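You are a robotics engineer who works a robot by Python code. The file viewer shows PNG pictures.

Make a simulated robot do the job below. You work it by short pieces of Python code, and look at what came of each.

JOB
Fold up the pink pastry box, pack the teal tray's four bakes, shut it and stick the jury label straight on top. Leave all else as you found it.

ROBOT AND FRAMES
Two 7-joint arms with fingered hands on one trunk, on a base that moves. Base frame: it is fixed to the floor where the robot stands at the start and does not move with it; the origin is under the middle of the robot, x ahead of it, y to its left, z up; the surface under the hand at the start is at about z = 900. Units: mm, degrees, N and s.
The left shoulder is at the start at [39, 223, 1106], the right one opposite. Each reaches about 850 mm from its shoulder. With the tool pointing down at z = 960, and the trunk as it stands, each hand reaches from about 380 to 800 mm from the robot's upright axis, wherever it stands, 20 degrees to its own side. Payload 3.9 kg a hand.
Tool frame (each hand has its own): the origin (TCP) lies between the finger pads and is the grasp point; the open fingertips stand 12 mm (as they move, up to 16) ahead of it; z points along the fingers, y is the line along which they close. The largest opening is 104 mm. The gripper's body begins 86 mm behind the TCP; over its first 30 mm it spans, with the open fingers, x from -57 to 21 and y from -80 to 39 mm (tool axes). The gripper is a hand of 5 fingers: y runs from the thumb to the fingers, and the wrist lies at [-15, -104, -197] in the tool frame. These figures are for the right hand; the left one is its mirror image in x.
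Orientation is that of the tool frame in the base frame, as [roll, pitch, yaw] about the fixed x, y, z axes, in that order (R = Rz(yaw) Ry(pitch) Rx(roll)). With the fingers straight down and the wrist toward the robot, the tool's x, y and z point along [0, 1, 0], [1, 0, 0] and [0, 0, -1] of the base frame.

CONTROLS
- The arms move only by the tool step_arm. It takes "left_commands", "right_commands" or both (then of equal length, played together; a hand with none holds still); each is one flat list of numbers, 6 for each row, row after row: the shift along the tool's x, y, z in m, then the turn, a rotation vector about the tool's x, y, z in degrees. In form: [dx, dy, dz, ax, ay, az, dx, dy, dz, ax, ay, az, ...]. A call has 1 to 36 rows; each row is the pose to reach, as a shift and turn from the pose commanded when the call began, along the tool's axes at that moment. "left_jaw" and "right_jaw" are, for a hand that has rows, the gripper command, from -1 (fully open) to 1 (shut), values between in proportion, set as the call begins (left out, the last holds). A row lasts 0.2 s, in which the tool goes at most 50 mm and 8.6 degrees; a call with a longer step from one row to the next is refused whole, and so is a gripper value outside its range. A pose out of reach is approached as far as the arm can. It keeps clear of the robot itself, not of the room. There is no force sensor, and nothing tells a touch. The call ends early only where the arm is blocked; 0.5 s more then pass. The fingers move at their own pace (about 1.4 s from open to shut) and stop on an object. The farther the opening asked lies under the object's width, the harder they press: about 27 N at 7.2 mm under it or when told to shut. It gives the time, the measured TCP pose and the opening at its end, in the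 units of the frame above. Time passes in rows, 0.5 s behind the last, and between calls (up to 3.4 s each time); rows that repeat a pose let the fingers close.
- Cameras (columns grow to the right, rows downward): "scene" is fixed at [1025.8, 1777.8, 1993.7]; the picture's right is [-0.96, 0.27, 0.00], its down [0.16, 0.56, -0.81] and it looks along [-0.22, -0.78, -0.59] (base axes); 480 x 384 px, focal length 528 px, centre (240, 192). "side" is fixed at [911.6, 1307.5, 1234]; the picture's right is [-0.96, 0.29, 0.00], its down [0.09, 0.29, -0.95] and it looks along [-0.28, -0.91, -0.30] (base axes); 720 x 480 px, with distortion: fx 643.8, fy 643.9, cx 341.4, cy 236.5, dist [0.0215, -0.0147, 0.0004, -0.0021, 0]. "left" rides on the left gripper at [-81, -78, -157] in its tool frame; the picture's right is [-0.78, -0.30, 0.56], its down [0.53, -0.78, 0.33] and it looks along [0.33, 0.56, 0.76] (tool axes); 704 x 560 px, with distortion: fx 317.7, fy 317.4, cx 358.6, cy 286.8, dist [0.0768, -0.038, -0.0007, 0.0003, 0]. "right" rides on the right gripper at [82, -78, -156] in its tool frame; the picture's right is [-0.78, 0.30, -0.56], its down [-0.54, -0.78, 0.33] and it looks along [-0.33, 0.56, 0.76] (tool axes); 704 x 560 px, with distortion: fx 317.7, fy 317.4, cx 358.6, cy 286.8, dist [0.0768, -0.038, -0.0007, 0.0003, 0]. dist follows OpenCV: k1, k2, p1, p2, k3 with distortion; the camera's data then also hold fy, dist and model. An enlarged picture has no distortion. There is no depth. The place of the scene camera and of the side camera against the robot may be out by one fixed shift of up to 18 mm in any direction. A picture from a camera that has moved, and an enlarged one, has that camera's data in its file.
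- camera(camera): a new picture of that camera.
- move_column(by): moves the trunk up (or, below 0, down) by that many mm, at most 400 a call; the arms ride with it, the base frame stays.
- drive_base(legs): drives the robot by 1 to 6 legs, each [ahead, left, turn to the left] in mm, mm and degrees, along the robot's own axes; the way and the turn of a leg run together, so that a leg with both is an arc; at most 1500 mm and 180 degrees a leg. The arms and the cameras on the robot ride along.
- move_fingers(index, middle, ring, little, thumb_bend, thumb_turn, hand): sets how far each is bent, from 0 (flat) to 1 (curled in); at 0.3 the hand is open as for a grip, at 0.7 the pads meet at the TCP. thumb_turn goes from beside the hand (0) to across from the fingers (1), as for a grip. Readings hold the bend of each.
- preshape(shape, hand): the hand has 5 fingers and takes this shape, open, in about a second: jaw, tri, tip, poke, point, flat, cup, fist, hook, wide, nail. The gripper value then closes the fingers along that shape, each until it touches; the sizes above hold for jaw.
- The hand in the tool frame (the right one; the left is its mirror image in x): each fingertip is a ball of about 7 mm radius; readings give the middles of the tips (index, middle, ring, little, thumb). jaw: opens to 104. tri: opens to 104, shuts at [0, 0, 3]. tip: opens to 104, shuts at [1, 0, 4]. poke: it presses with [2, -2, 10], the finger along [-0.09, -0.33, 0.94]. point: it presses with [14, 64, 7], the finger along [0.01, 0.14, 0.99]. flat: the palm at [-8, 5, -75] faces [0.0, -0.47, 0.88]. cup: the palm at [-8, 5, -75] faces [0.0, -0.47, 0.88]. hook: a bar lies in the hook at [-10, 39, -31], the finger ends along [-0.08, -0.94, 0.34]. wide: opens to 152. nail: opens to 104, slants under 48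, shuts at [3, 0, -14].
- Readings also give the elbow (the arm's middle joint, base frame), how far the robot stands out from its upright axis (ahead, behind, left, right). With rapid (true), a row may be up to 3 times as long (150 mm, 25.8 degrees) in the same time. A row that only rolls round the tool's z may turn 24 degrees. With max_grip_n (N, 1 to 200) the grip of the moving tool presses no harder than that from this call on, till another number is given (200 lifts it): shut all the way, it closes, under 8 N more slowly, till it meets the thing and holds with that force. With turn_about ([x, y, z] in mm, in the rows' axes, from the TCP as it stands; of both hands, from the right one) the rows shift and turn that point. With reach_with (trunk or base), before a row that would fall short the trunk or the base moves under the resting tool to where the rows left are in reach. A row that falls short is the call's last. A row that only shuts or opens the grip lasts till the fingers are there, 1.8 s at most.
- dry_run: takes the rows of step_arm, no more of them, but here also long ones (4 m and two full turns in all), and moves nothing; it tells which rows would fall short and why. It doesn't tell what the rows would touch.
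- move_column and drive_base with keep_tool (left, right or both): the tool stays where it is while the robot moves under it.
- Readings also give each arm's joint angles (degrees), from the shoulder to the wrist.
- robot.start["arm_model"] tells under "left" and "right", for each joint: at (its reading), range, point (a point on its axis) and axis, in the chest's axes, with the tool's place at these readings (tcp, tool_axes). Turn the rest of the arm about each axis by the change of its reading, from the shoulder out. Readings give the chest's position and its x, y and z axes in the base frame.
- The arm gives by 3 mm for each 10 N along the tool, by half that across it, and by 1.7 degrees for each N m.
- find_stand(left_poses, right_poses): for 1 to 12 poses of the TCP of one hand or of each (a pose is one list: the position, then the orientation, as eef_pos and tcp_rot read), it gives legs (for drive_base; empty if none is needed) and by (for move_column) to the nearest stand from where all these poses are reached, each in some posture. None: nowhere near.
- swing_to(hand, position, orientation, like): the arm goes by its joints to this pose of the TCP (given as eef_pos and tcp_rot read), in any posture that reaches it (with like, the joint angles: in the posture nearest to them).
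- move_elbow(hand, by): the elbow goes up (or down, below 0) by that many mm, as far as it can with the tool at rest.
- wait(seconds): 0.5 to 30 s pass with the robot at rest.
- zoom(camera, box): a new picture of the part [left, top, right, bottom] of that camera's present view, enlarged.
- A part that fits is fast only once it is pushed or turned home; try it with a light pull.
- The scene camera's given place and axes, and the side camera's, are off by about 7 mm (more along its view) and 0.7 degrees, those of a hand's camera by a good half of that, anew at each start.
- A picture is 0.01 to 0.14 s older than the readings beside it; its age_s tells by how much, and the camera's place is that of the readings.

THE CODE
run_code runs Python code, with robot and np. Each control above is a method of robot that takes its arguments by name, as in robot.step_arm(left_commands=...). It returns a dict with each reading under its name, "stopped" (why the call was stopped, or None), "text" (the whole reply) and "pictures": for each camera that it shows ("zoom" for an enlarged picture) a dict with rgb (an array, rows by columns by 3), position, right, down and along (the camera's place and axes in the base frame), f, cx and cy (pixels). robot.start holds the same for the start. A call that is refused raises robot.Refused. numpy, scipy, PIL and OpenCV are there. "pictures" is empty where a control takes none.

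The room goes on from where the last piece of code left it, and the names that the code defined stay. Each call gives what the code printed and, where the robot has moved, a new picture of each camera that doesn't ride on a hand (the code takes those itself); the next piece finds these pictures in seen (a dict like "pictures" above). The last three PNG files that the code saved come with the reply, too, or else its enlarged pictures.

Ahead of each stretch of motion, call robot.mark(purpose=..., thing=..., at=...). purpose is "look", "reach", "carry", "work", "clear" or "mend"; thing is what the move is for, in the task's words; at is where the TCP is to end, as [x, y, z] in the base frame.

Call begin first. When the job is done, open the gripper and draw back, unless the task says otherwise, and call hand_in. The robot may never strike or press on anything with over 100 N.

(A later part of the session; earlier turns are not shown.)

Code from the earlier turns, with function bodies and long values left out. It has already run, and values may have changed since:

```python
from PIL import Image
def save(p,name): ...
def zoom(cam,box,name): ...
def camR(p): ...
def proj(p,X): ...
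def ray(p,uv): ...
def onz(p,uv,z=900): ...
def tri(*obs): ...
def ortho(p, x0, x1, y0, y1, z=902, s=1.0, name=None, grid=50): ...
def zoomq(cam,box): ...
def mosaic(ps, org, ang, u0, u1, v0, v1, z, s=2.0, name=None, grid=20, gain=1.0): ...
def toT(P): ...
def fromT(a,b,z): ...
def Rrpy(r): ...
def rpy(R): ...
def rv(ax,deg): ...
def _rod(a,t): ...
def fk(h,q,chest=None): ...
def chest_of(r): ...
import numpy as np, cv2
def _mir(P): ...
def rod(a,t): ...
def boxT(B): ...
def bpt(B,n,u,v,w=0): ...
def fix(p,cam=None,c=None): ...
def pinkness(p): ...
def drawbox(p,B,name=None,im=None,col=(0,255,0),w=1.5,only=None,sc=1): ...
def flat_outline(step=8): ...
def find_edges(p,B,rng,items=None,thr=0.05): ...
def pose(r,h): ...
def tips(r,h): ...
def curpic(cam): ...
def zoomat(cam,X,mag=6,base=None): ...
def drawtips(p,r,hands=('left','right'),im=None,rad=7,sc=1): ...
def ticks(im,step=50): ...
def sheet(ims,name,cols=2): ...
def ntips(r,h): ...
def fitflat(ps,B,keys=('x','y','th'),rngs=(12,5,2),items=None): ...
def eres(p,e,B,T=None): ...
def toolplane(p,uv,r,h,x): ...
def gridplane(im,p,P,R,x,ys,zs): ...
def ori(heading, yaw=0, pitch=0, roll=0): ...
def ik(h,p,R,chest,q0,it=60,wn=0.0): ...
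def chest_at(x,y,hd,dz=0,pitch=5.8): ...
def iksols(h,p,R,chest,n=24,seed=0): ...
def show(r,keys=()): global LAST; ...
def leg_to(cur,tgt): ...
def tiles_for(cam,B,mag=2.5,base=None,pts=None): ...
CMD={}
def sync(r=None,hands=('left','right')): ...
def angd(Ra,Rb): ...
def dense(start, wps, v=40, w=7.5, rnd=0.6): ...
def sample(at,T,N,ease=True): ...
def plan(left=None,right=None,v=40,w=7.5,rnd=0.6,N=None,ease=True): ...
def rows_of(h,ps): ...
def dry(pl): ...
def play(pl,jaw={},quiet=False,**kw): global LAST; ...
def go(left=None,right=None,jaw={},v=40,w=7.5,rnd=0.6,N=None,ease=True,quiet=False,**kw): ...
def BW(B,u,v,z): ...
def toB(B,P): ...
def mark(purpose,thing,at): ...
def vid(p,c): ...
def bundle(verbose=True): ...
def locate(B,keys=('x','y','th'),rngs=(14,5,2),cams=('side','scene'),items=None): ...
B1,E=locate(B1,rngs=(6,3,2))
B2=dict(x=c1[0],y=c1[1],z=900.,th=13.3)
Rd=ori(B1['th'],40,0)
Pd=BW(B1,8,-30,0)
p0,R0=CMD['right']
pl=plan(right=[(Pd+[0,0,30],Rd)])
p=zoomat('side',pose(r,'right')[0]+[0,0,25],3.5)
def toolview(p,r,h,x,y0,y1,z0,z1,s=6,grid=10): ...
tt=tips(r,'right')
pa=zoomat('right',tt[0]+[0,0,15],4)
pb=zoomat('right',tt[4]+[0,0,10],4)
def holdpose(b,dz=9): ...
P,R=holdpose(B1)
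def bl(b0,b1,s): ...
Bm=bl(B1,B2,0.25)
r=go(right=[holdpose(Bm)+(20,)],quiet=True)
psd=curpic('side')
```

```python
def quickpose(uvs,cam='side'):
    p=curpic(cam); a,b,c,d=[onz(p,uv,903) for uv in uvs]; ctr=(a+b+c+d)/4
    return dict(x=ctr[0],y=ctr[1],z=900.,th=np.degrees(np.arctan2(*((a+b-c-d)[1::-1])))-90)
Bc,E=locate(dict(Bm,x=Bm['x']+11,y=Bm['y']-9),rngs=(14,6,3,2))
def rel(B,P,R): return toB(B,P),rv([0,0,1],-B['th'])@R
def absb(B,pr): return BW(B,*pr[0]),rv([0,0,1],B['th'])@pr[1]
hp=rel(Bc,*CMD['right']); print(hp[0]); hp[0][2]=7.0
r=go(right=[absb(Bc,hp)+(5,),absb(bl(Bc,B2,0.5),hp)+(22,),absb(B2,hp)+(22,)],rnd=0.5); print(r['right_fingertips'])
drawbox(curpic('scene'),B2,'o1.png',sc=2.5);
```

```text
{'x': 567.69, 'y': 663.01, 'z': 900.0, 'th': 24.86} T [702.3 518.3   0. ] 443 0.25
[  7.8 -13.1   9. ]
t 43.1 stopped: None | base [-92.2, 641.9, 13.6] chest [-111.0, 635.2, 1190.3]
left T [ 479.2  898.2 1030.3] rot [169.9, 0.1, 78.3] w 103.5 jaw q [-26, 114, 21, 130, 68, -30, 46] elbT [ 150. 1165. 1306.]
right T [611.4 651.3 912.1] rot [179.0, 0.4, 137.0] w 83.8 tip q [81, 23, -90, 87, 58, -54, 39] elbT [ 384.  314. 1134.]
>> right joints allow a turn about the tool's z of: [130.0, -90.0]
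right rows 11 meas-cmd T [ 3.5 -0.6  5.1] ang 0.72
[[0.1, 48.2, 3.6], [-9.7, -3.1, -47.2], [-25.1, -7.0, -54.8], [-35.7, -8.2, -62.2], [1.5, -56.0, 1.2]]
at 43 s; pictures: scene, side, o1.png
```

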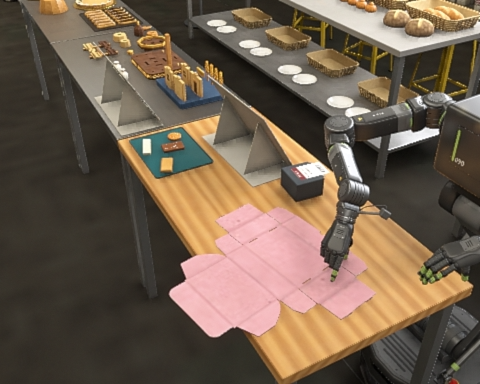

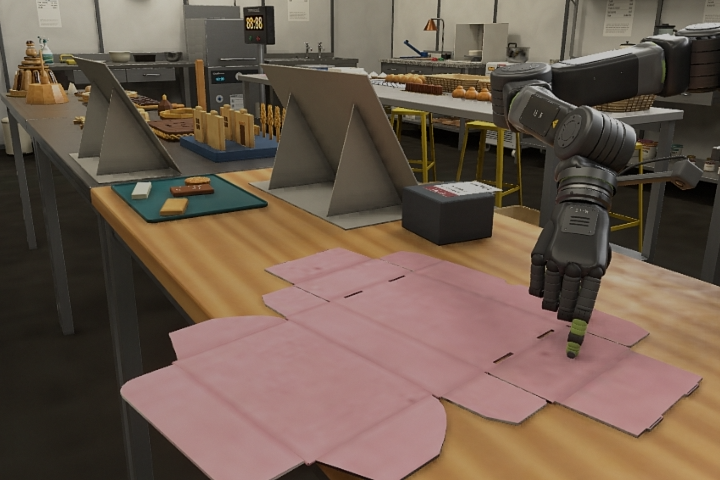

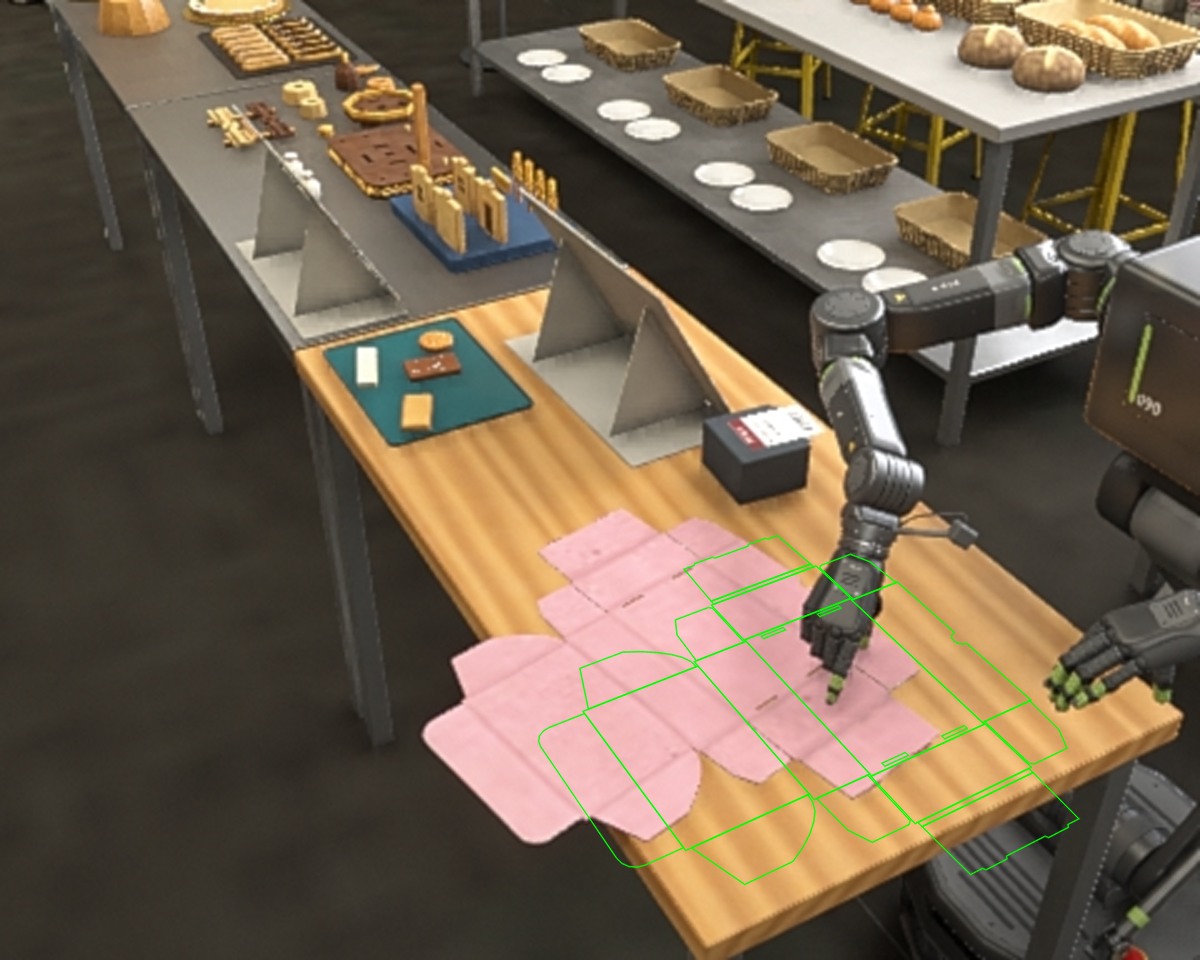

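```python
Bc,E=locate(dict(Bc,x=Bc['x']-4,y=Bc['y']+3),rngs=(10,5,2))
Ph=BW(Bc,15,-42,0); Rh=ori(Bc['th'],50,0.5)
mark('reach','pink pastry box base',Ph+[0,0,11])
r=robot.preshape(shape='nail',hand='left'); LAST=r; print(r['left_fingertips'],r['left_width'])
p0,R0=CMD['right']
Rl=ori(Bc['th'],-20,15); Pl=BW(Bc,-165,80,45)
pl=plan(right=[(p0+[0,0,25],R0,25),(Ph+[0,0,30],Rh),(Ph+[0,0,16],Rh,14),(Ph+[0,0,10],Rh,6)],left=[(Pl+[-30,90,40],Rl),(Pl,Rl,25)]); d=dry(pl)
if 'short' not in d['text']:
    r=play(pl,jaw={'left':0.15,'right':-1}); print(r['left_fingertips'],r['left_bend'],r['right_fingertips'])
    tt=tips(r,'left'); print(toB(Bc,tt))
    pa=zoomat('side',pose(r,'left')[0]+[0,0,22],5); pb=zoomat('left',pose(r,'left')[0]+[0,0,15],2.5)
    Image.fromarray(drawtips(pa,r,['left'])).save('z1.png'); Image.fromarray(drawtips(pb,r,['left'])).save('z2.png')
```

```text
{'x': 563.83, 'y': 666.1, 'z': 900.0, 'th': 24.64} T [699.2 522.2   0. ] 445 0.3
[[0.0, 57.8, 1.8], [8.9, -3.1, -44.5], [25.2, -7.3, -53.2], [36.0, -9.1, -57.1], [-0.2, -59.8, 2.3]] 97.7
DRY left hand would fall short: row 6, 7, 8, 9, 10, 11, 12 (row 6: joint 1, 2 at its end (1 is at the shoulder); short by 14.0 mm and 1.0 degrees; the last pose is in reach with the trunk moved by 50.0 mm; with reach_with the robot looks for a place from which the rows are in reach)
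left fingertips at the last pose, as now bent (base frame): [[437.0, 673.0, 959.0], [364.0, 676.0, 989.0], [358.0, 691.0, 997.0], [355.0, 703.0, 1001.0], [324.0, 664.0, 928.0]]
right fingertips at the last pose, as now bent (base frame): [[607.0, 682.0, 905.0], [603.0, 628.0, 957.0], [617.0, 620.0, 965.0], [628.0, 616.0, 972.0], [578.0, 581.0, 908.0]]
at 48 s; pictures: scene, side, 201_zoom.png, 202_zoom.png, 203_zoom.png
```

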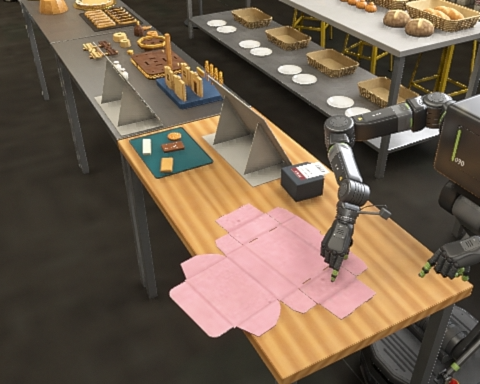

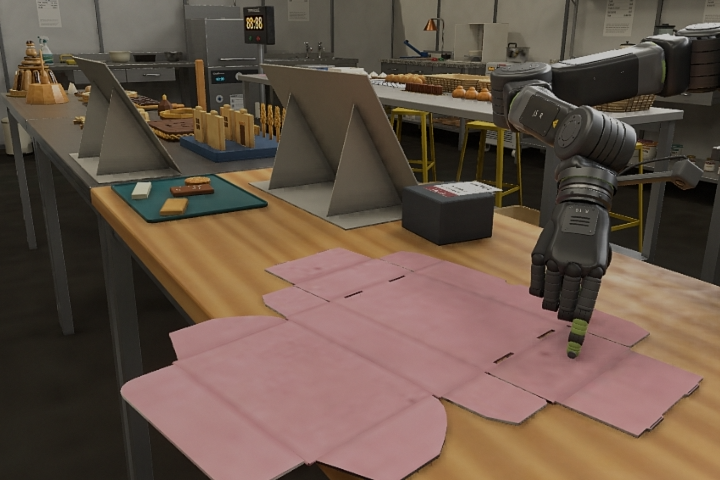

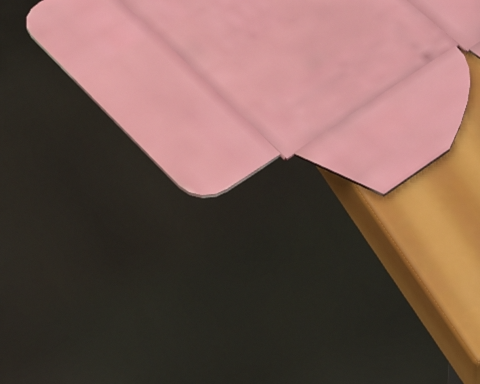

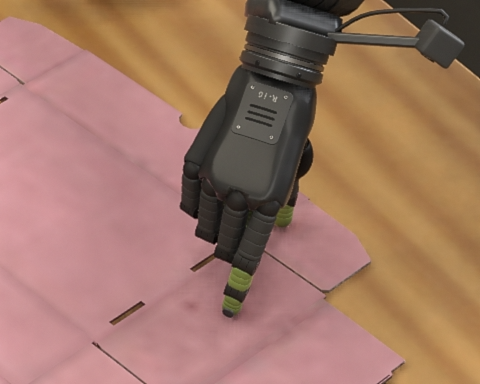

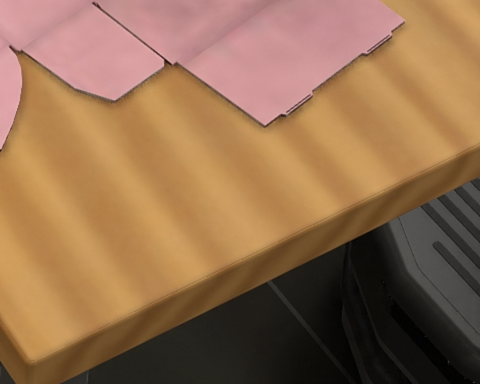

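```python
mark('reach','front wall of the box',Pl)
r=robot.move_elbow(hand='left',by=-190); show(r)
pl=plan(right=[(p0+[0,0,25],R0,25),(Ph+[0,0,30],Rh),(Ph+[0,0,16],Rh,14),(Ph+[0,0,10],Rh,6)],left=[(Pl+[-30,90,40],Rl),(Pl,Rl,25)]); d=dry(pl)
if 'short' not in d['text']:
    r=play(pl,jaw={'left':0.15,'right':-1}); print(r['left_fingertips'],r['left_bend'],r['right_fingertips'])
    tt=tips(r,'left'); print(toB(Bc,tt))
    pa=zoomat('side',pose(r,'left')[0]+[0,0,22],5); pb=zoomat('left',pose(r,'left')[0]+[0,0,15],2.5)
    Image.fromarray(drawtips(pa,r,['left'])).save('z1.png'); Image.fromarray(drawtips(pb,r,['left'])).save('z2.png')
```

```text
t 50.2 stopped: None | base [-92.2, 641.9, 13.6] chest [-110.6, 636.3, 1188.7]
left T [ 478.7  897.7 1032.6] rot [169.9, 0.1, 78.3] w 97.7 nail q [-61, 102, 64, 130, 70, -46, 35] elbT [ 148. 1185. 1219.]
right T [609.5 651.6 912.1] rot [179.1, 0.1, 137.1] w 85.7 tip q [82, 23, -90, 87, 58, -54, 39] elbT [ 386.  314. 1134.]
>> left hand out of reach, approached as far as the arm can: row 1
DRY left hand would fall short: row 6, 7, 8, 9, 10, 11, 12 (row 6: joint 1, 2 at its end (1 is at the shoulder); short by 14.0 mm and 1.0 degrees; the last pose is in reach with the trunk moved by 50.0 mm; with reach_with the robot looks for a place from which the rows are in reach)
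left fingertips at the last pose, as now bent (base frame): [[437.0, 673.0, 959.0], [365.0, 676.0, 990.0], [358.0, 691.0, 997.0], [355.0, 702.0, 1003.0], [324.0, 664.0, 928.0]]
right fingertips at the last pose, as now bent (base frame): [[607.0, 683.0, 906.0], [603.0, 628.0, 957.0], [617.0, 620.0, 965.0], [628.0, 616.0, 972.0], [578.0, 581.0, 908.0]]
at 50 s; pictures: scene, side
```

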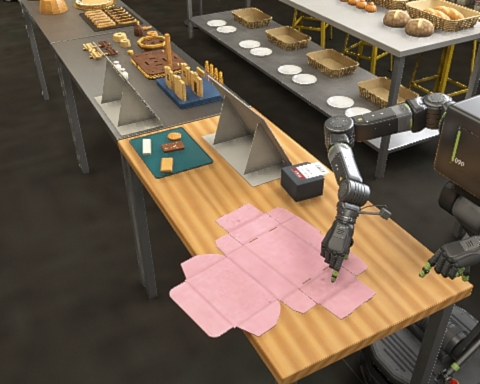

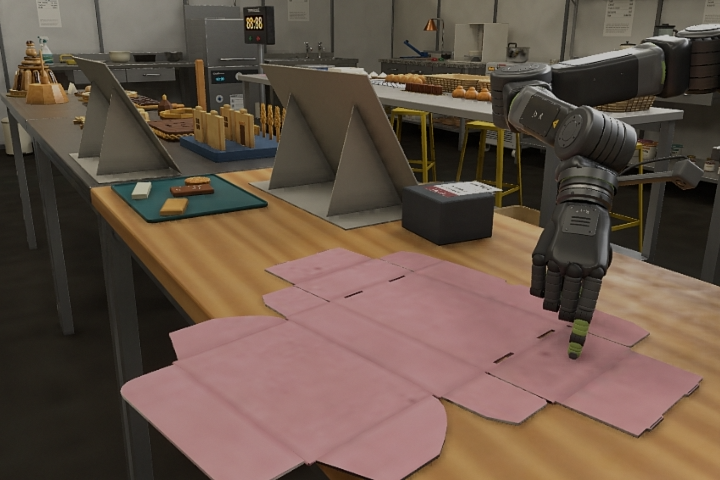

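```python
mark('reach','pink pastry box base',Ph+[0,0,11])
r=go(right=[(p0+[0,0,25],R0,25),(Ph+[0,0,30],Rh),(Ph+[0,0,16],Rh,14),(Ph+[0,0,10],Rh,6)],jaw={'right':-1}); print(r['right_fingertips'])
ch=chest_of(LAST); q0=np.array(LAST['left_joint angles'])
Pa=Pl+[-10,40,50]
q1,e,pts=ik('left',Pa,Rl,ch,[70,15,-85,100,30,-70,60]); print(q1,e,toT(pts[3]))
for s in np.linspace(0,1,9):
    p,R,pts,_=fk('left',q0+(q1-q0)*s,ch); print(round(s,2),'tcp',toT(p).round(),'wr',toT(pts[5]).round(),'elb',toT(pts[3]).round(),'z',R[:,2])
```

```text
t 53.1 stopped: None | base [-92.2, 641.9, 13.6] chest [-110.3, 636.0, 1191.2]
left T [ 479.4  899.4 1030.5] rot [169.9, 0.1, 78.3] w 97.7 nail q [-66, 101, 69, 130, 69, -47, 35] elbT [ 150. 1184. 1218.]
right T [722.4 483.7 910.9] rot [179.5, 0.2, 164.6] w 98.4 tip q [79, 20, -73, 34, 103, -64, -56] elbT [ 383.  333. 1129.]
>> right joints allow a turn about the tool's z of: [130.0, 0.0]
right rows 10 meas-cmd T [ 0.  -0.4  0.9] ang 0.2
[[0.0, 58.8, 2.3], [-9.7, -3.1, -47.2], [-25.1, -7.0, -54.8], [-35.7, -8.2, -62.2], [1.3, -60.3, 2.3]]
[ 74.   16.4 -78.7 114.9  24.9 -94.9  78.1] 5.899499949268493e-05 [ 378.3  942.4 1097.8]
0.0 tcp [ 479.  896. 1032.] wr [ 360.  967. 1208.] elb [ 149. 1184. 1216.] z [ 0.2 -0.  -1. ]
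0.12 tcp [ 473.  993. 1015.] wr [ 344. 1024. 1195.] elb [  93. 1193. 1194.] z [ 0.1  0.  -1. ]
0.25 tcp [ 457. 1042.  979.] wr [ 331. 1057. 1163.] elb [  59. 1190. 1143.] z [ 0.1 -0.1 -1. ]
0.38 tcp [ 454. 1033.  933.] wr [ 336. 1055. 1121.] elb [  60. 1174. 1079.] z [ 0.1 -0.2 -1. ]
0.5 tcp [472. 970. 898.] wr [ 362. 1013. 1088.] elb [  97. 1145. 1021.] z [ 0.1 -0.3 -0.9]
0.62 tcp [500. 873. 893.] wr [ 396.  935. 1081.] elb [ 164. 1106.  987.] z [ 0.1 -0.4 -0.9]
0.75 tcp [519. 766. 917.] wr [ 417.  836. 1103.] elb [ 246. 1057.  987.] z [ 0.1 -0.4 -0.9]
0.88 tcp [523. 673. 955.] wr [ 409.  733. 1137.] elb [ 323. 1001. 1027.] z [ 0.1 -0.2 -1. ]
1.0 tcp [521. 608. 995.] wr [ 373.  646. 1159.] elb [ 378.  942. 1098.] z [ 0.3  0.  -1. ]
at 53 s; pictures: scene, side
```

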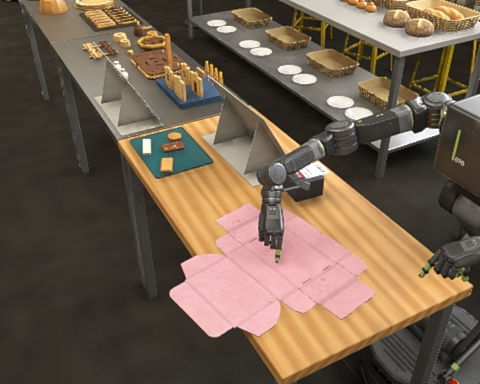

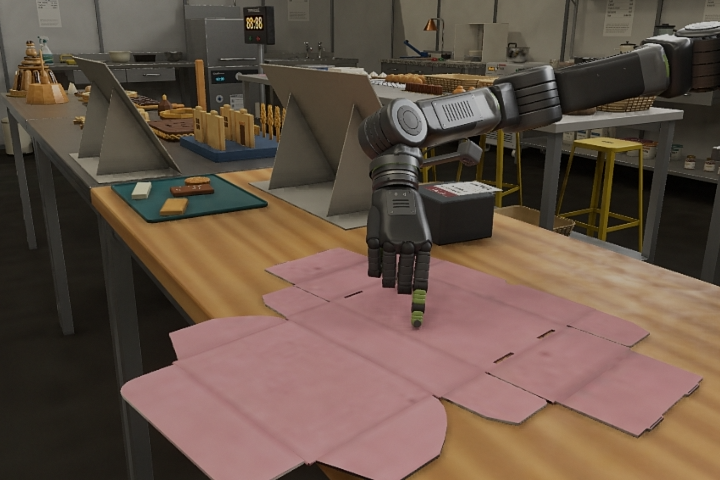

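```python
Pa=Pl+[-15,60,100]
q1,e,pts=ik('left',Pa,Rl,ch,[74,20,-85,110,35,-85,70]); print(q1,e,toT(pts[3]))
mark('reach','front wall of the box',Pl)
r=robot.swing_to(hand='left',position=Pa.tolist(),orientation=rpy(Rl).tolist(),like=q1.tolist()); show(r); CMD['left']=(Pa,Rl)
pl=plan(left=[(Pl,Rl,25)],right=[(Ph+[0,0,7.5],Rh,6)]); d=dry(pl)
if 'short' not in d['text']:
    r=play(pl,jaw={'left':0.15}); print(r['left_fingertips'],r['left_bend'],r['right_fingertips'])
    tt=tips(r,'left'); print(toB(Bc,tt))
    pa=zoomat('side',pose(r,'left')[0]+[0,0,22],5); pb=zoomat('left',pose(r,'left')[0]+[0,0,15],2.5)
    Image.fromarray(drawtips(pa,r,['left'])).save('z1.png'); Image.fromarray(drawtips(pb,r,['left'])).save('z2.png')
```

```text
[ 82.2  20.  -77.1 117.9  34.3 -95.8  78.7] 2.3706776041721756e-06 [ 383.2  962.  1144. ]
t 59.4 stopped: None | base [-92.2, 641.9, 13.6] chest [-106.8, 634.9, 1189.7]
left T [ 519.8  629.7 1045. ] rot [165.1, 0.0, 94.7] w 97.7 nail q [81, 19, -76, 118, 34, -97, 78] elbT [ 386.  959. 1136.]
right T [723.2 484.  911.1] rot [179.7, 0.0, 164.5] w 87.4 tip q [80, 20, -74, 35, 104, -64, -55] elbT [ 388.  333. 1130.]
DRY every row is in reach
left fingertips at the last pose, as now bent (base frame): [[437.0, 675.0, 958.0], [365.0, 678.0, 990.0], [358.0, 693.0, 996.0], [354.0, 704.0, 1002.0], [323.0, 665.0, 928.0]]
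right fingertips at the last pose, as now bent (base frame): [[610.0, 690.0, 906.0], [603.0, 629.0, 954.0], [617.0, 620.0, 962.0], [628.0, 616.0, 969.0], [579.0, 580.0, 905.0]]
t 61.5 stopped: None | base [-92.2, 641.9, 13.6] chest [-107.2, 634.6, 1189.6]
left T [522.9 567.  943.9] rot [165.2, 0.0, 94.7] w 42.6 nail q [73, 10, -86, 107, 21, -91, 84] elbT [ 383.  906. 1087.]
right T [722.7 484.1 910.8] rot [179.9, 0.1, 164.5] w 87.0 tip q [80, 20, -74, 35, 104, -64, -55] elbT [ 388.  333. 1130.]
>> left joints allow a turn about the tool's z of: [230.0, -100.0]
>> right joints allow a turn about the tool's z of: [130.0, 0.0]
left rows 7 meas-cmd T [ 1.4 -0.3 -1.1] ang 0.21
right rows 7 meas-cmd T [0.4 0.  3.3] ang 0.43
[[-0.9, 28.1, -13.7], [8.6, -4.3, -47.6], [25.1, -6.7, -56.1], [37.3, -7.3, -62.4], [-1.4, -30.0, -14.1]] [0.63, 0.93, 0.95, 0.97, 0.4, 1.0] [[0.0, 58.8, 2.3], [-9.7, -3.1, -47.2], [-25.1, -7.0, -54.8], [-35.7, -8.2, -62.2], [-0.6, -56.1, 2.2]]
[[-141.8   70.6   64.3]
 [-176.1   93.1   88.8]
 [-174.7  110.2   96.4]
 [-172.6  122.4  102.4]
 [-194.8   89.3   49.9]]
at 62 s; pictures: scene, side, z1.png, z2.png
```

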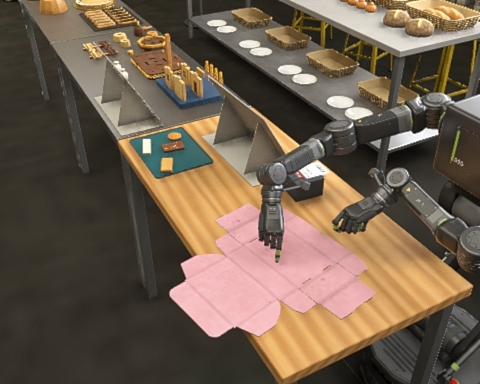

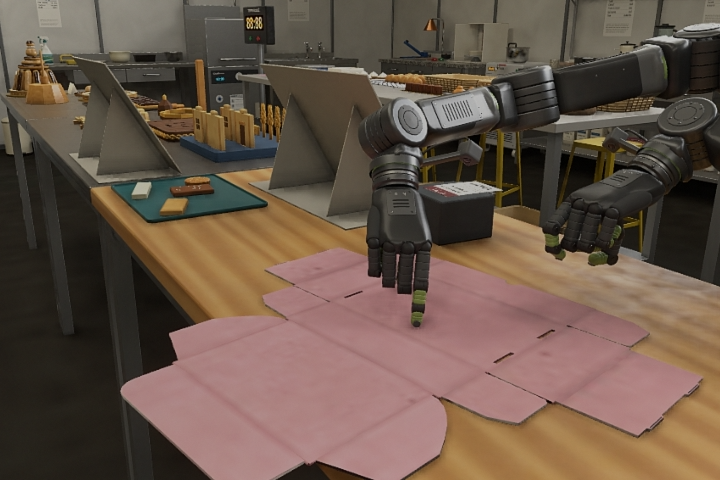

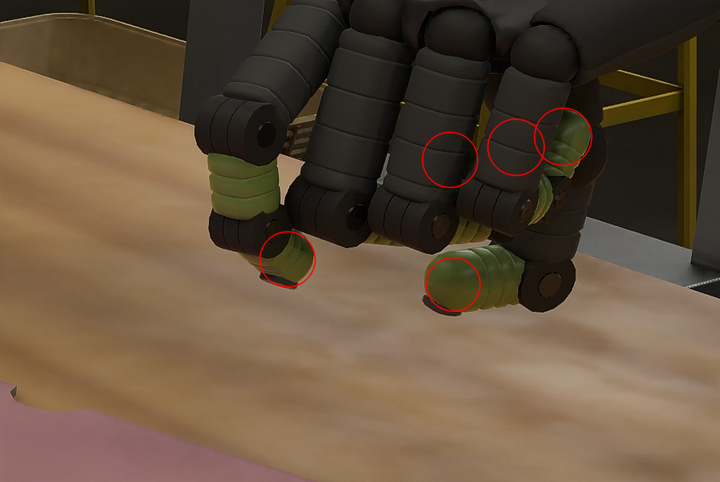

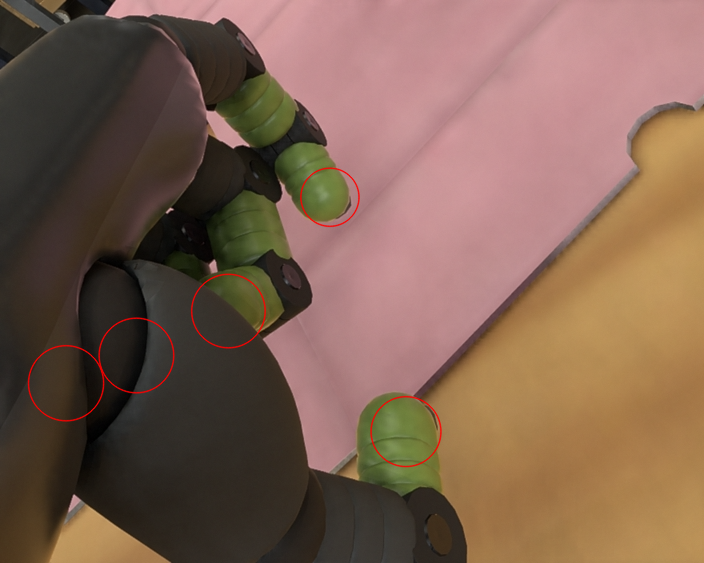

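```python
pa=zoomat('side',tt[4],6); pb=zoomat('left',tt[4],6); pc=zoomat('scene',tt[4],6)
def crop(p,X,hw,sc):
    u,v=proj(p,X); u0,v0=int(u-hw),int(v-hw); im=np.asarray(p['rgb'])[max(v0,0):v0+2*hw,max(u0,0):u0+2*hw]
    q=dict(p); q.pop('raw',None); q.pop('pk',None); q['rgb']=cv2.resize(im,None,fx=sc,fy=sc,interpolation=cv2.INTER_CUBIC); q['f']=p['f']*sc; q['cx']=(p['cx']-max(u0,0))*sc; q['cy']=(p['cy']-max(v0,0))*sc
    return q
def gain(im,g): return np.clip(np.asarray(im)*float(g),0,255).astype(np.uint8)
qa=crop(pa,tt[4]+[-10,0,0],120,3); qi=crop(pa,tt[0],100,3) if False else None
Image.fromarray(ticks(gain(drawtips(qa,r,['left']),1.8))).save('z1.png'); Image.fromarray(ticks(drawtips(pb,r,['left']))).save('z2.png')
sheet([gain(toolview(pa,r,'left',x,-70,-15,-45,5,s=10,grid=5),1.8) for x in (0,8)],'z3.png')
P,R=pose(r,'left'); print(R.T@(tt[4]-pa['position'])/np.linalg.norm(tt[4]-pa['position'])*100)
```

```text
[-67.3 -72.8  13.3]
at 65 s; pictures: z1.png, z2.png, z3.png
```

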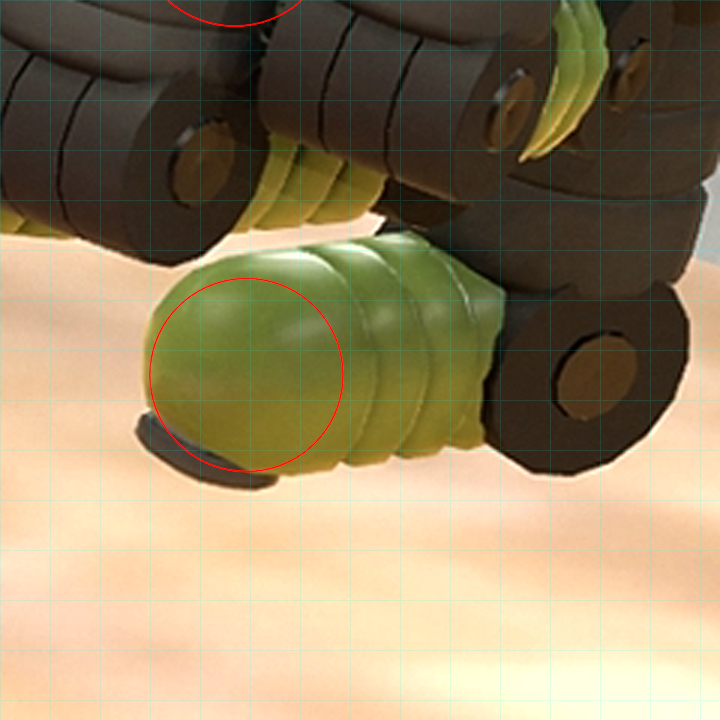

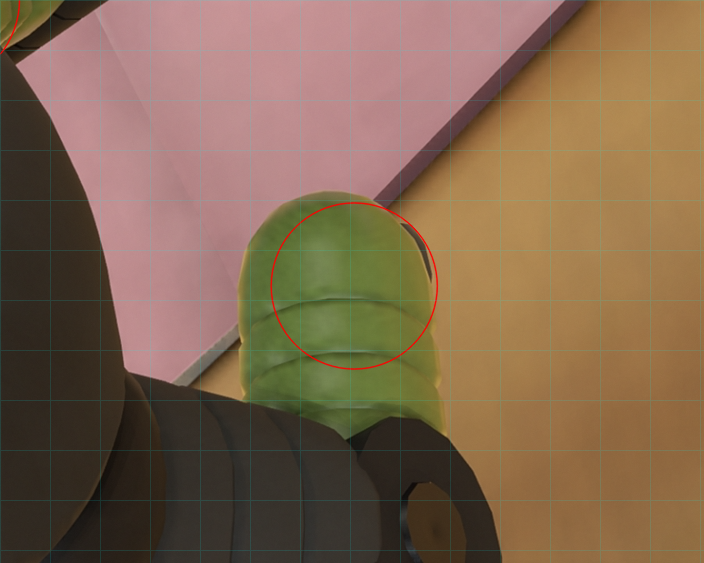

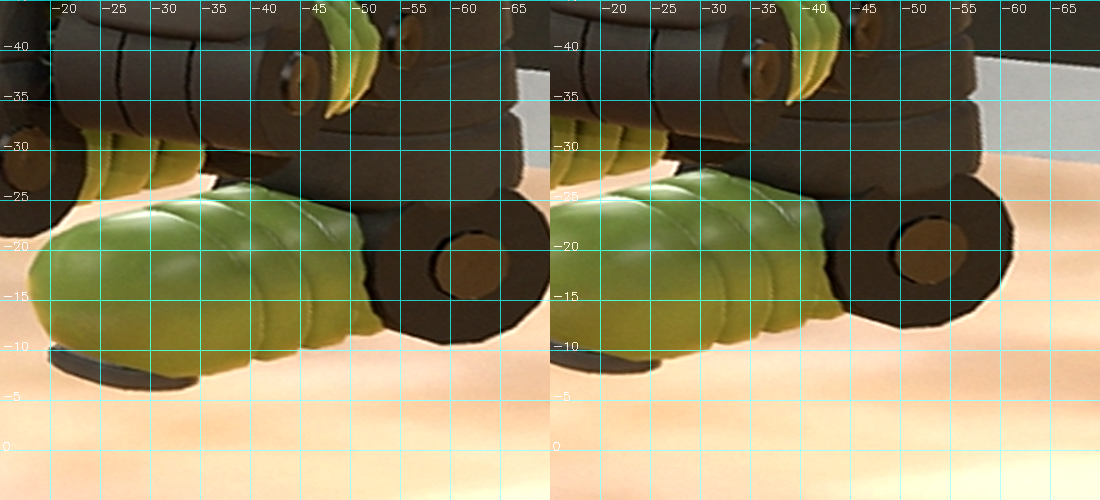

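```python
def at(X,R,tp): return (np.asarray(X,float)-R@np.asarray(tp,float),R)
THN=np.array([-1,-30,-14.5])
r=robot.move_fingers(index=0.92,hand='left'); LAST=r; print(r['left_fingertips'],r['left_bend'])
Rl=ori(Bc['th'],-15,1)
mark('reach','front wall of the box',at(BW(Bc,-168,80,7),Rl,THN)[0])
r=go(left=[at(BW(Bc,-170,80,16),Rl,THN)+(20,),at(BW(Bc,-168,80,6.0),Rl,THN)+(6,)],quiet=True)
print(r['left_fingertips'],r['left_bend'],toB(Bc,tips(r,'left'))[4])
tt=tips(r,'left'); pa=zoomat('side',tt[4],6); pb=zoomat('left',tt[4],4)
Image.fromarray(gain(drawtips(crop(pa,tt[4],160,2),r,['left']),1.5)).save('z1.png'); Image.fromarray(drawtips(pb,r,['left'])).save('z2.png')
```

```text
[[-5.8, -4.1, -32.1], [8.7, -4.2, -47.6], [25.1, -6.7, -56.1], [37.3, -7.3, -62.4], [-1.3, -30.2, -15.2]] [0.85, 0.93, 0.95, 0.96, 0.4, 1.0]
left rows 6 meas-cmd T [ 0.4 -0.3  1.9] ang 0.28
[[-5.5, -14.8, -43.0], [8.7, -4.2, -47.6], [25.1, -6.7, -56.1], [37.3, -7.3, -62.4], [-1.3, -30.2, -15.2]] [0.92, 0.93, 0.95, 0.96, 0.4, 1.0] [-168.    79.5    8.5]
at 71 s; pictures: scene, side, z1.png, z2.png
```

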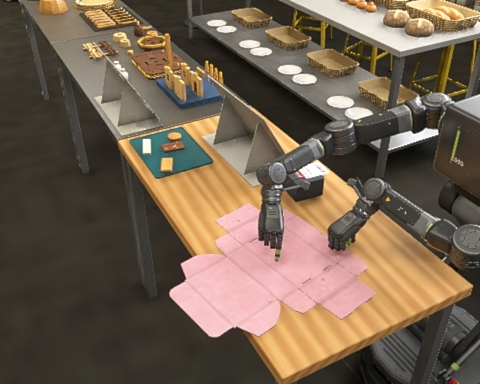

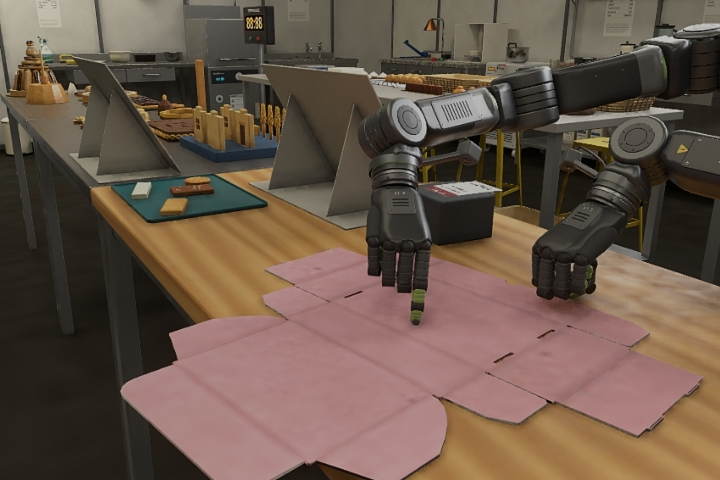

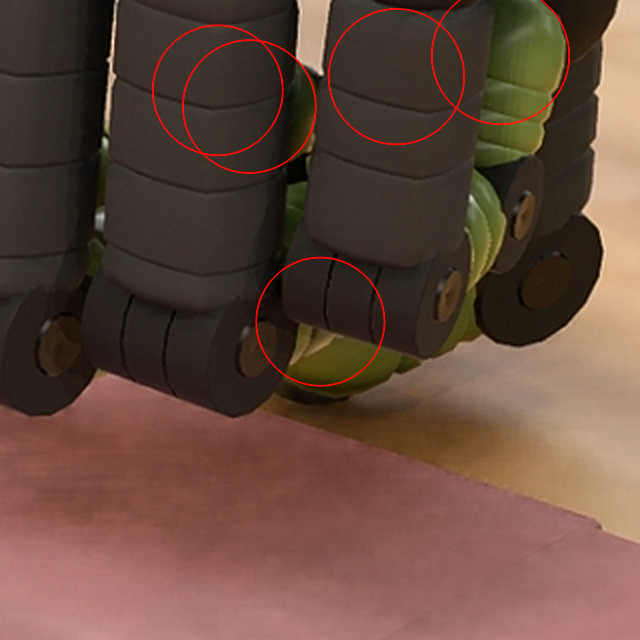

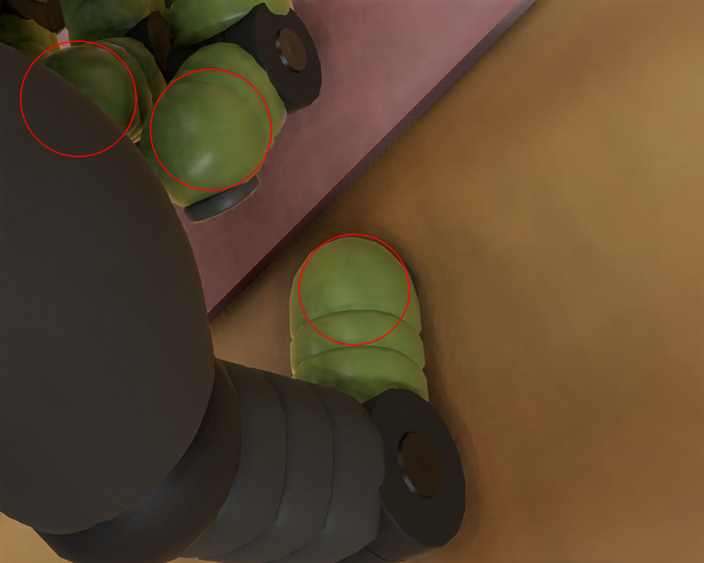

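```python
mark('work','front wall of the box',at(BW(Bc,-146,80,7),Rl,THN)[0])
r=go(left=[at(BW(Bc,-146,80,6.8),Rl,THN)+(5,)],quiet=True)
print(r['left_fingertips'],r['left_bend'],toB(Bc,tips(r,'left'))[4])
tt=tips(r,'left'); pa=zoomat('side',tt[4],3); pb=zoomat('left',tt[4],3)
drawbox(pa,Bc,'z1.png'); drawbox(pb,Bc,'z2.png');
```

```text
left rows 6 meas-cmd T [-3.1 -0.   1. ] ang 0.35
[[-5.5, -14.8, -43.0], [8.7, -4.2, -47.6], [25.1, -6.7, -56.1], [37.3, -7.3, -62.4], [-2.3, -31.7, -13.4]] [0.92, 0.93, 0.95, 0.96, 0.38, 1.0] [-150.9   80.     6.7]
at 73 s; pictures: scene, side, z1.png, z2.png
```

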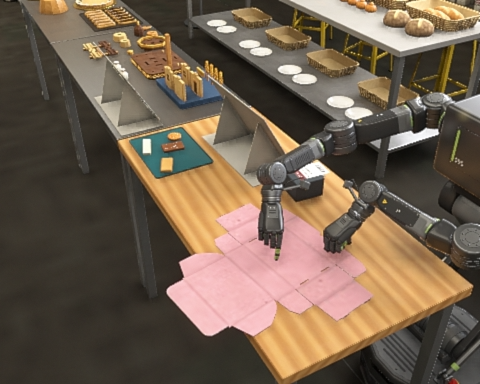

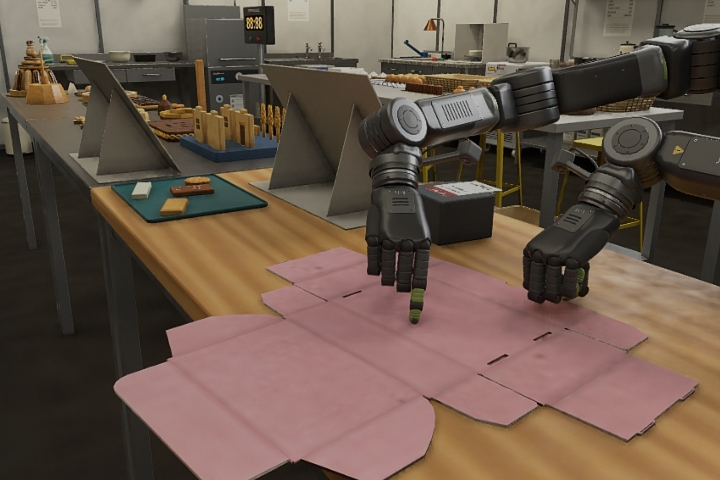

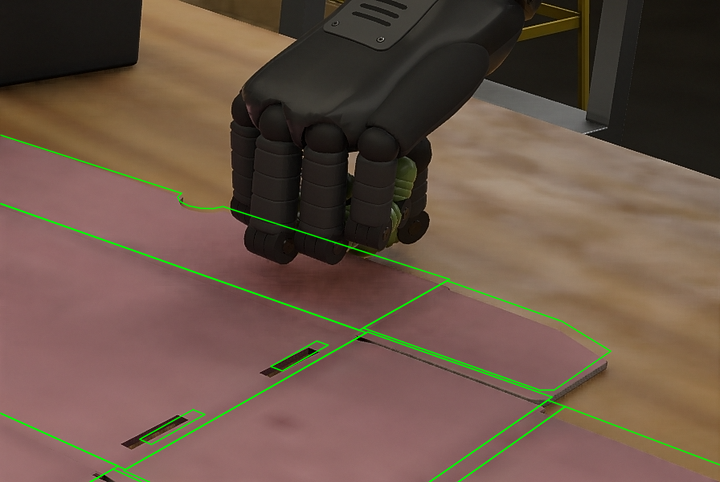

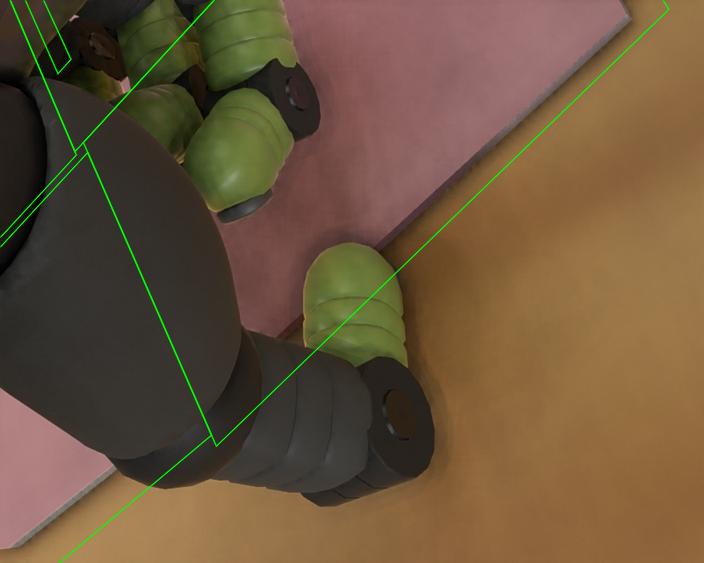

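```python
Bc,E=locate(dict(Bc,x=Bc['x']+5,y=Bc['y']+2,th=Bc['th']-1.5),rngs=(10,5,2))
print(toB(Bc,tips(r,'left'))[4],toB(Bc,tips(r,'right'))[[0,4]],r['right_fingertips'])
pb=zoomat('left',tt[4],6); im=drawtips(pb,r,['left']); Image.fromarray(gain(drawbox(pb,Bc,im=im),1.4)).save('z2.png')
pa=zoomat('side',tt[4],6); q=crop(pa,tt[4],110,3); Image.fromarray(gain(drawbox(q,Bc,im=drawtips(q,r,['left'])),1.8)).save('z1.png')
pc=zoomat('right',tt[4],5); Image.fromarray(gain(drawbox(pc,Bc,im=drawtips(pc,r,['left'])),1.2)).save('z3.png')
```

```text
{'x': 568.78, 'y': 667.34, 'z': 900.0, 'th': 22.66} T [704.3 522.3   0. ] 431 0.27
[-158.7   75.5    6.7] [[ 41.7  -3.5   9.5]
 [-24.3 -83.7  10.2]] [[-0.6, 47.6, 4.0], [-9.7, -3.1, -47.2], [-25.1, -7.0, -54.8], [-35.7, -8.2, -62.2], [1.6, -56.2, 1.3]]
at 80 s; pictures: z2.png, z1.png, z3.png
```

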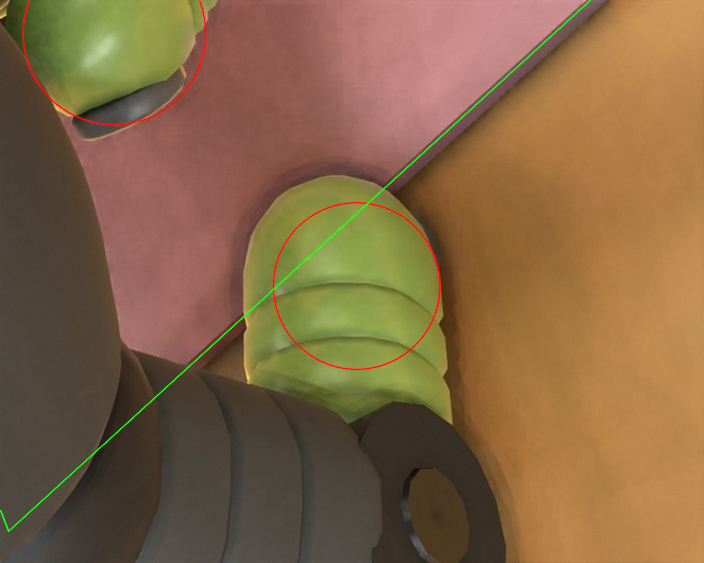

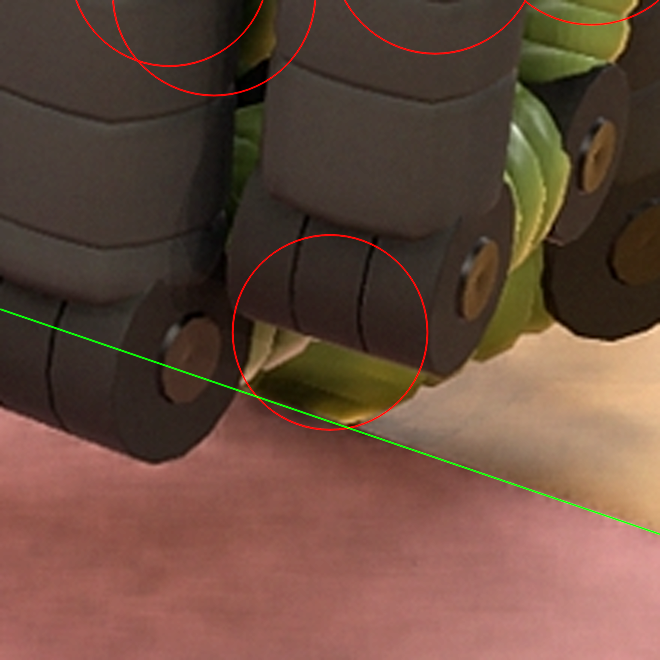

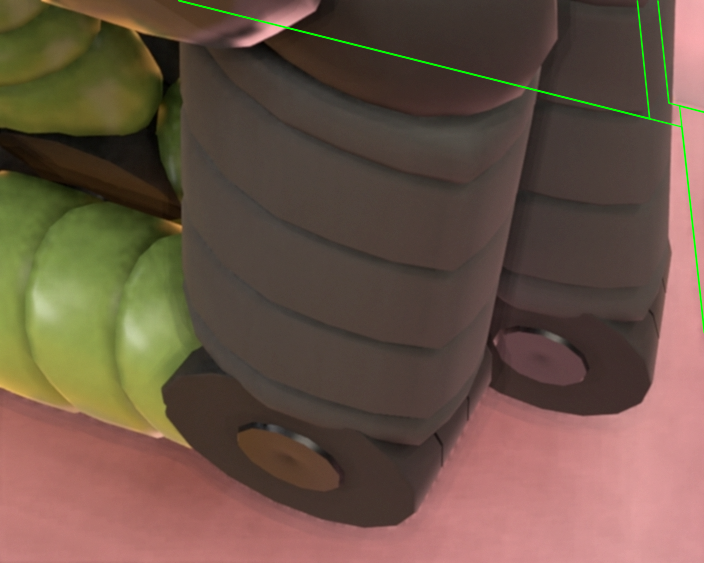

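```python
def cmdpt(h,tp): return CMD[h][0]+CMD[h][1]@np.asarray(tp,float)
c0=toB(Bc,cmdpt('left',THN)); print(c0)
def arcF(c0,a,dr=0):
    d=np.array([c0[0]+79.4,c0[2]-1.5]); d=d*(1+dr/np.linalg.norm(d)); t=np.radians(a)
    return BW(Bc,-79.4+d[0]*np.cos(t)+d[1]*np.sin(t),c0[1],1.5-d[0]*np.sin(t)+d[1]*np.cos(t))
r=go(left=[at(arcF(c0,a,-a/12),Rl,THN)+(3,) for a in (4,8,12)],quiet=True)
print(r['left_fingertips'][4],toB(Bc,tips(r,'left'))[4])
tt=tips(r,'left'); pa=zoomat('side',tt[4],3); pb=zoomat('left',tt[4],3)
drawbox(pa,Bc,'z1.png'); drawbox(pb,Bc,'z2.png');
```

```text
[-153.7   75.7    6.8]
left rows 7 meas-cmd T [ 0.5  0.1 -0.7] ang 0.2
[-1.0, -30.4, -15.2] [-149.9   75.8   21.8]
at 84 s; pictures: scene, side, z1.png, z2.png
```

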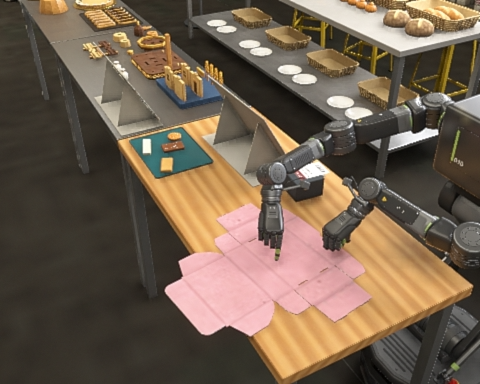

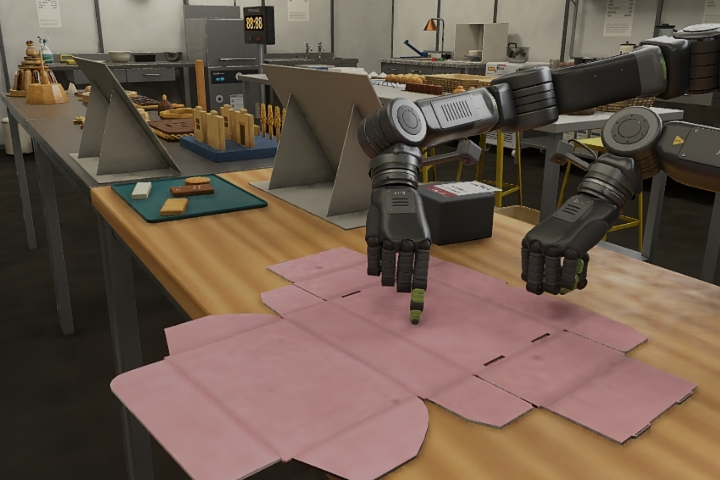

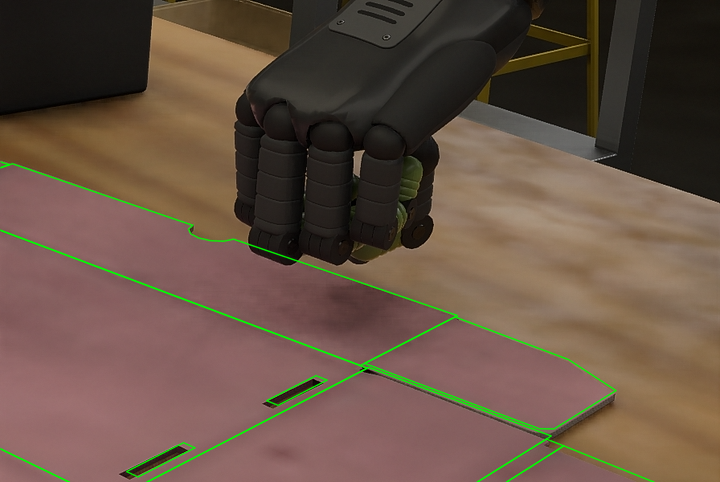

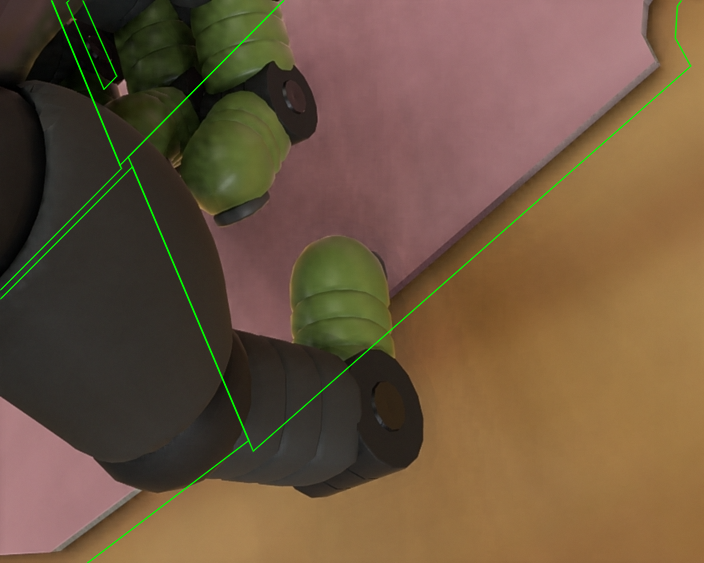

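```python
Bc,E=locate(dict(Bc,x=Bc['x']+2,y=Bc['y']+1,th=Bc['th']-1),rngs=(8,4,2))
mark('reach','rear edges of the box blank',BW(Bc,20,-200,20))
r=go(left=[(CMD['left'][0]+fromT(0,30,50),CMD['left'][1])],right=[(CMD['right'][0]+[0,0,50],CMD['right'][1])],quiet=True)
r=robot.preshape(shape='point',hand='right'); r=robot.preshape(shape='point',hand='left'); LAST=r
print(r['left_fingertips'],r['left_bend'],r['right_fingertips'],r['right_bend'])
IPR=np.array([13.5,63,0.]); IPL=IPR*[-1,1,1]
RhR=ori(13,0,10); RhL=ori(13,-5,10)
pl=plan(right=[at(BW(Bc,92,-210,40),RhR,IPR)],left=[at(BW(Bc,-20,205,75),ori(13,-5,8),IPL),at(BW(Bc,90,218,40),RhL,IPL)]); d=dry(pl)
if 'short' not in d['text']:
    r=play(pl); print(r['left_fingertips'],r['right_fingertips']); print(toB(Bc,tips(r,'left')),toB(Bc,tips(r,'right')))
    pa=zoomat('side',tips(r,'left')[0]+[-20,0,40],2.5); Image.fromarray(gain(drawtips(pa,r,['left']),1.4)).save('z1.png')
```

```text
{'x': 570.47, 'y': 668.01, 'z': 900.0, 'th': 21.88} T [706.1 522.6   0. ] 472 0.31
left rows 3 meas-cmd T [ 2.7  0.3 -0.7] ang 0.2
right rows 3 meas-cmd T [0.3 1.2 0.9] ang 0.11
[[-14.6, 62.6, 0.1], [9.8, -8.1, -51.8], [25.0, -10.7, -57.9], [37.5, -11.0, -59.3], [-20.0, 31.4, -25.9]] [0.28, 0.96, 0.97, 0.95, 0.98, 0.57] [[13.0, 59.5, 3.3], [-9.7, -6.8, -57.4], [-24.2, -9.9, -62.6], [-37.2, -10.1, -66.5], [16.6, 31.3, -27.1]] [0.29, 1.0, 1.0, 1.0, 0.99, 0.87]
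DRY every row is in reach
left fingertips at the last pose, as now bent (base frame): [[573.0, 903.0, 940.0], [491.0, 916.0, 979.0], [485.0, 930.0, 984.0], [483.0, 942.0, 986.0], [539.0, 893.0, 960.0]]
right fingertips at the last pose, as now bent (base frame): [[731.0, 506.0, 936.0], [663.0, 467.0, 985.0], [662.0, 451.0, 989.0], [664.0, 439.0, 993.0], [698.0, 503.0, 961.0]]
t 96.0 stopped: None | base [-92.2, 641.9, 13.6] chest [-107.7, 635.0, 1191.2]
left T [701.6 772.4 928.9] rot [170.2, -0.2, 98.0] w 0.0 point q [74, 30, -77, 82, 38, -60, 54] elbT [ 355. 1017. 1106.]
right T [766.4 316.  928.4] rot [170.0, 0.1, 103.2] w 0.0 point q [82, 40, -88, 58, 65, -39, 30] elbT [ 339.  225. 1149.]
>> left joints allow a turn about the tool's z of: [90.0, -100.0]
>> right joints allow a turn about the tool's z of: [80.0, -10.0]
left rows 10 meas-cmd T [ 0.9  1.7 -0.2] ang 0.28
right rows 10 meas-cmd T [-0.9  0.2 -0.7] ang 0.22
[[-14.6, 62.6, 0.1], [9.5, -7.2, -57.5], [24.7, -10.5, -63.0], [37.5, -10.2, -67.1], [-18.6, 29.9, -27.4]] [[13.0, 59.5, 3.3], [-9.7, -6.8, -57.4], [-24.2, -9.9, -62.6], [-37.2, -10.1, -66.5], [16.6, 31.3, -27.1]]
[[ 90.5 218.5  39.4]
 [ 20.  260.6  84.4]
 [ 19.5 276.3  89.3]
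 [ 22.2 288.8  93.4]
 [ 53.7 223.4  60.9]] [[  88.2 -209.5   35.5]
 [   9.8 -220.4   83.8]
 [   3.7 -234.1   88.4]
 [   0.9 -246.8   92.2]
 [  56.  -200.9   60.5]]
at 96 s; pictures: scene, side, z1.png
```

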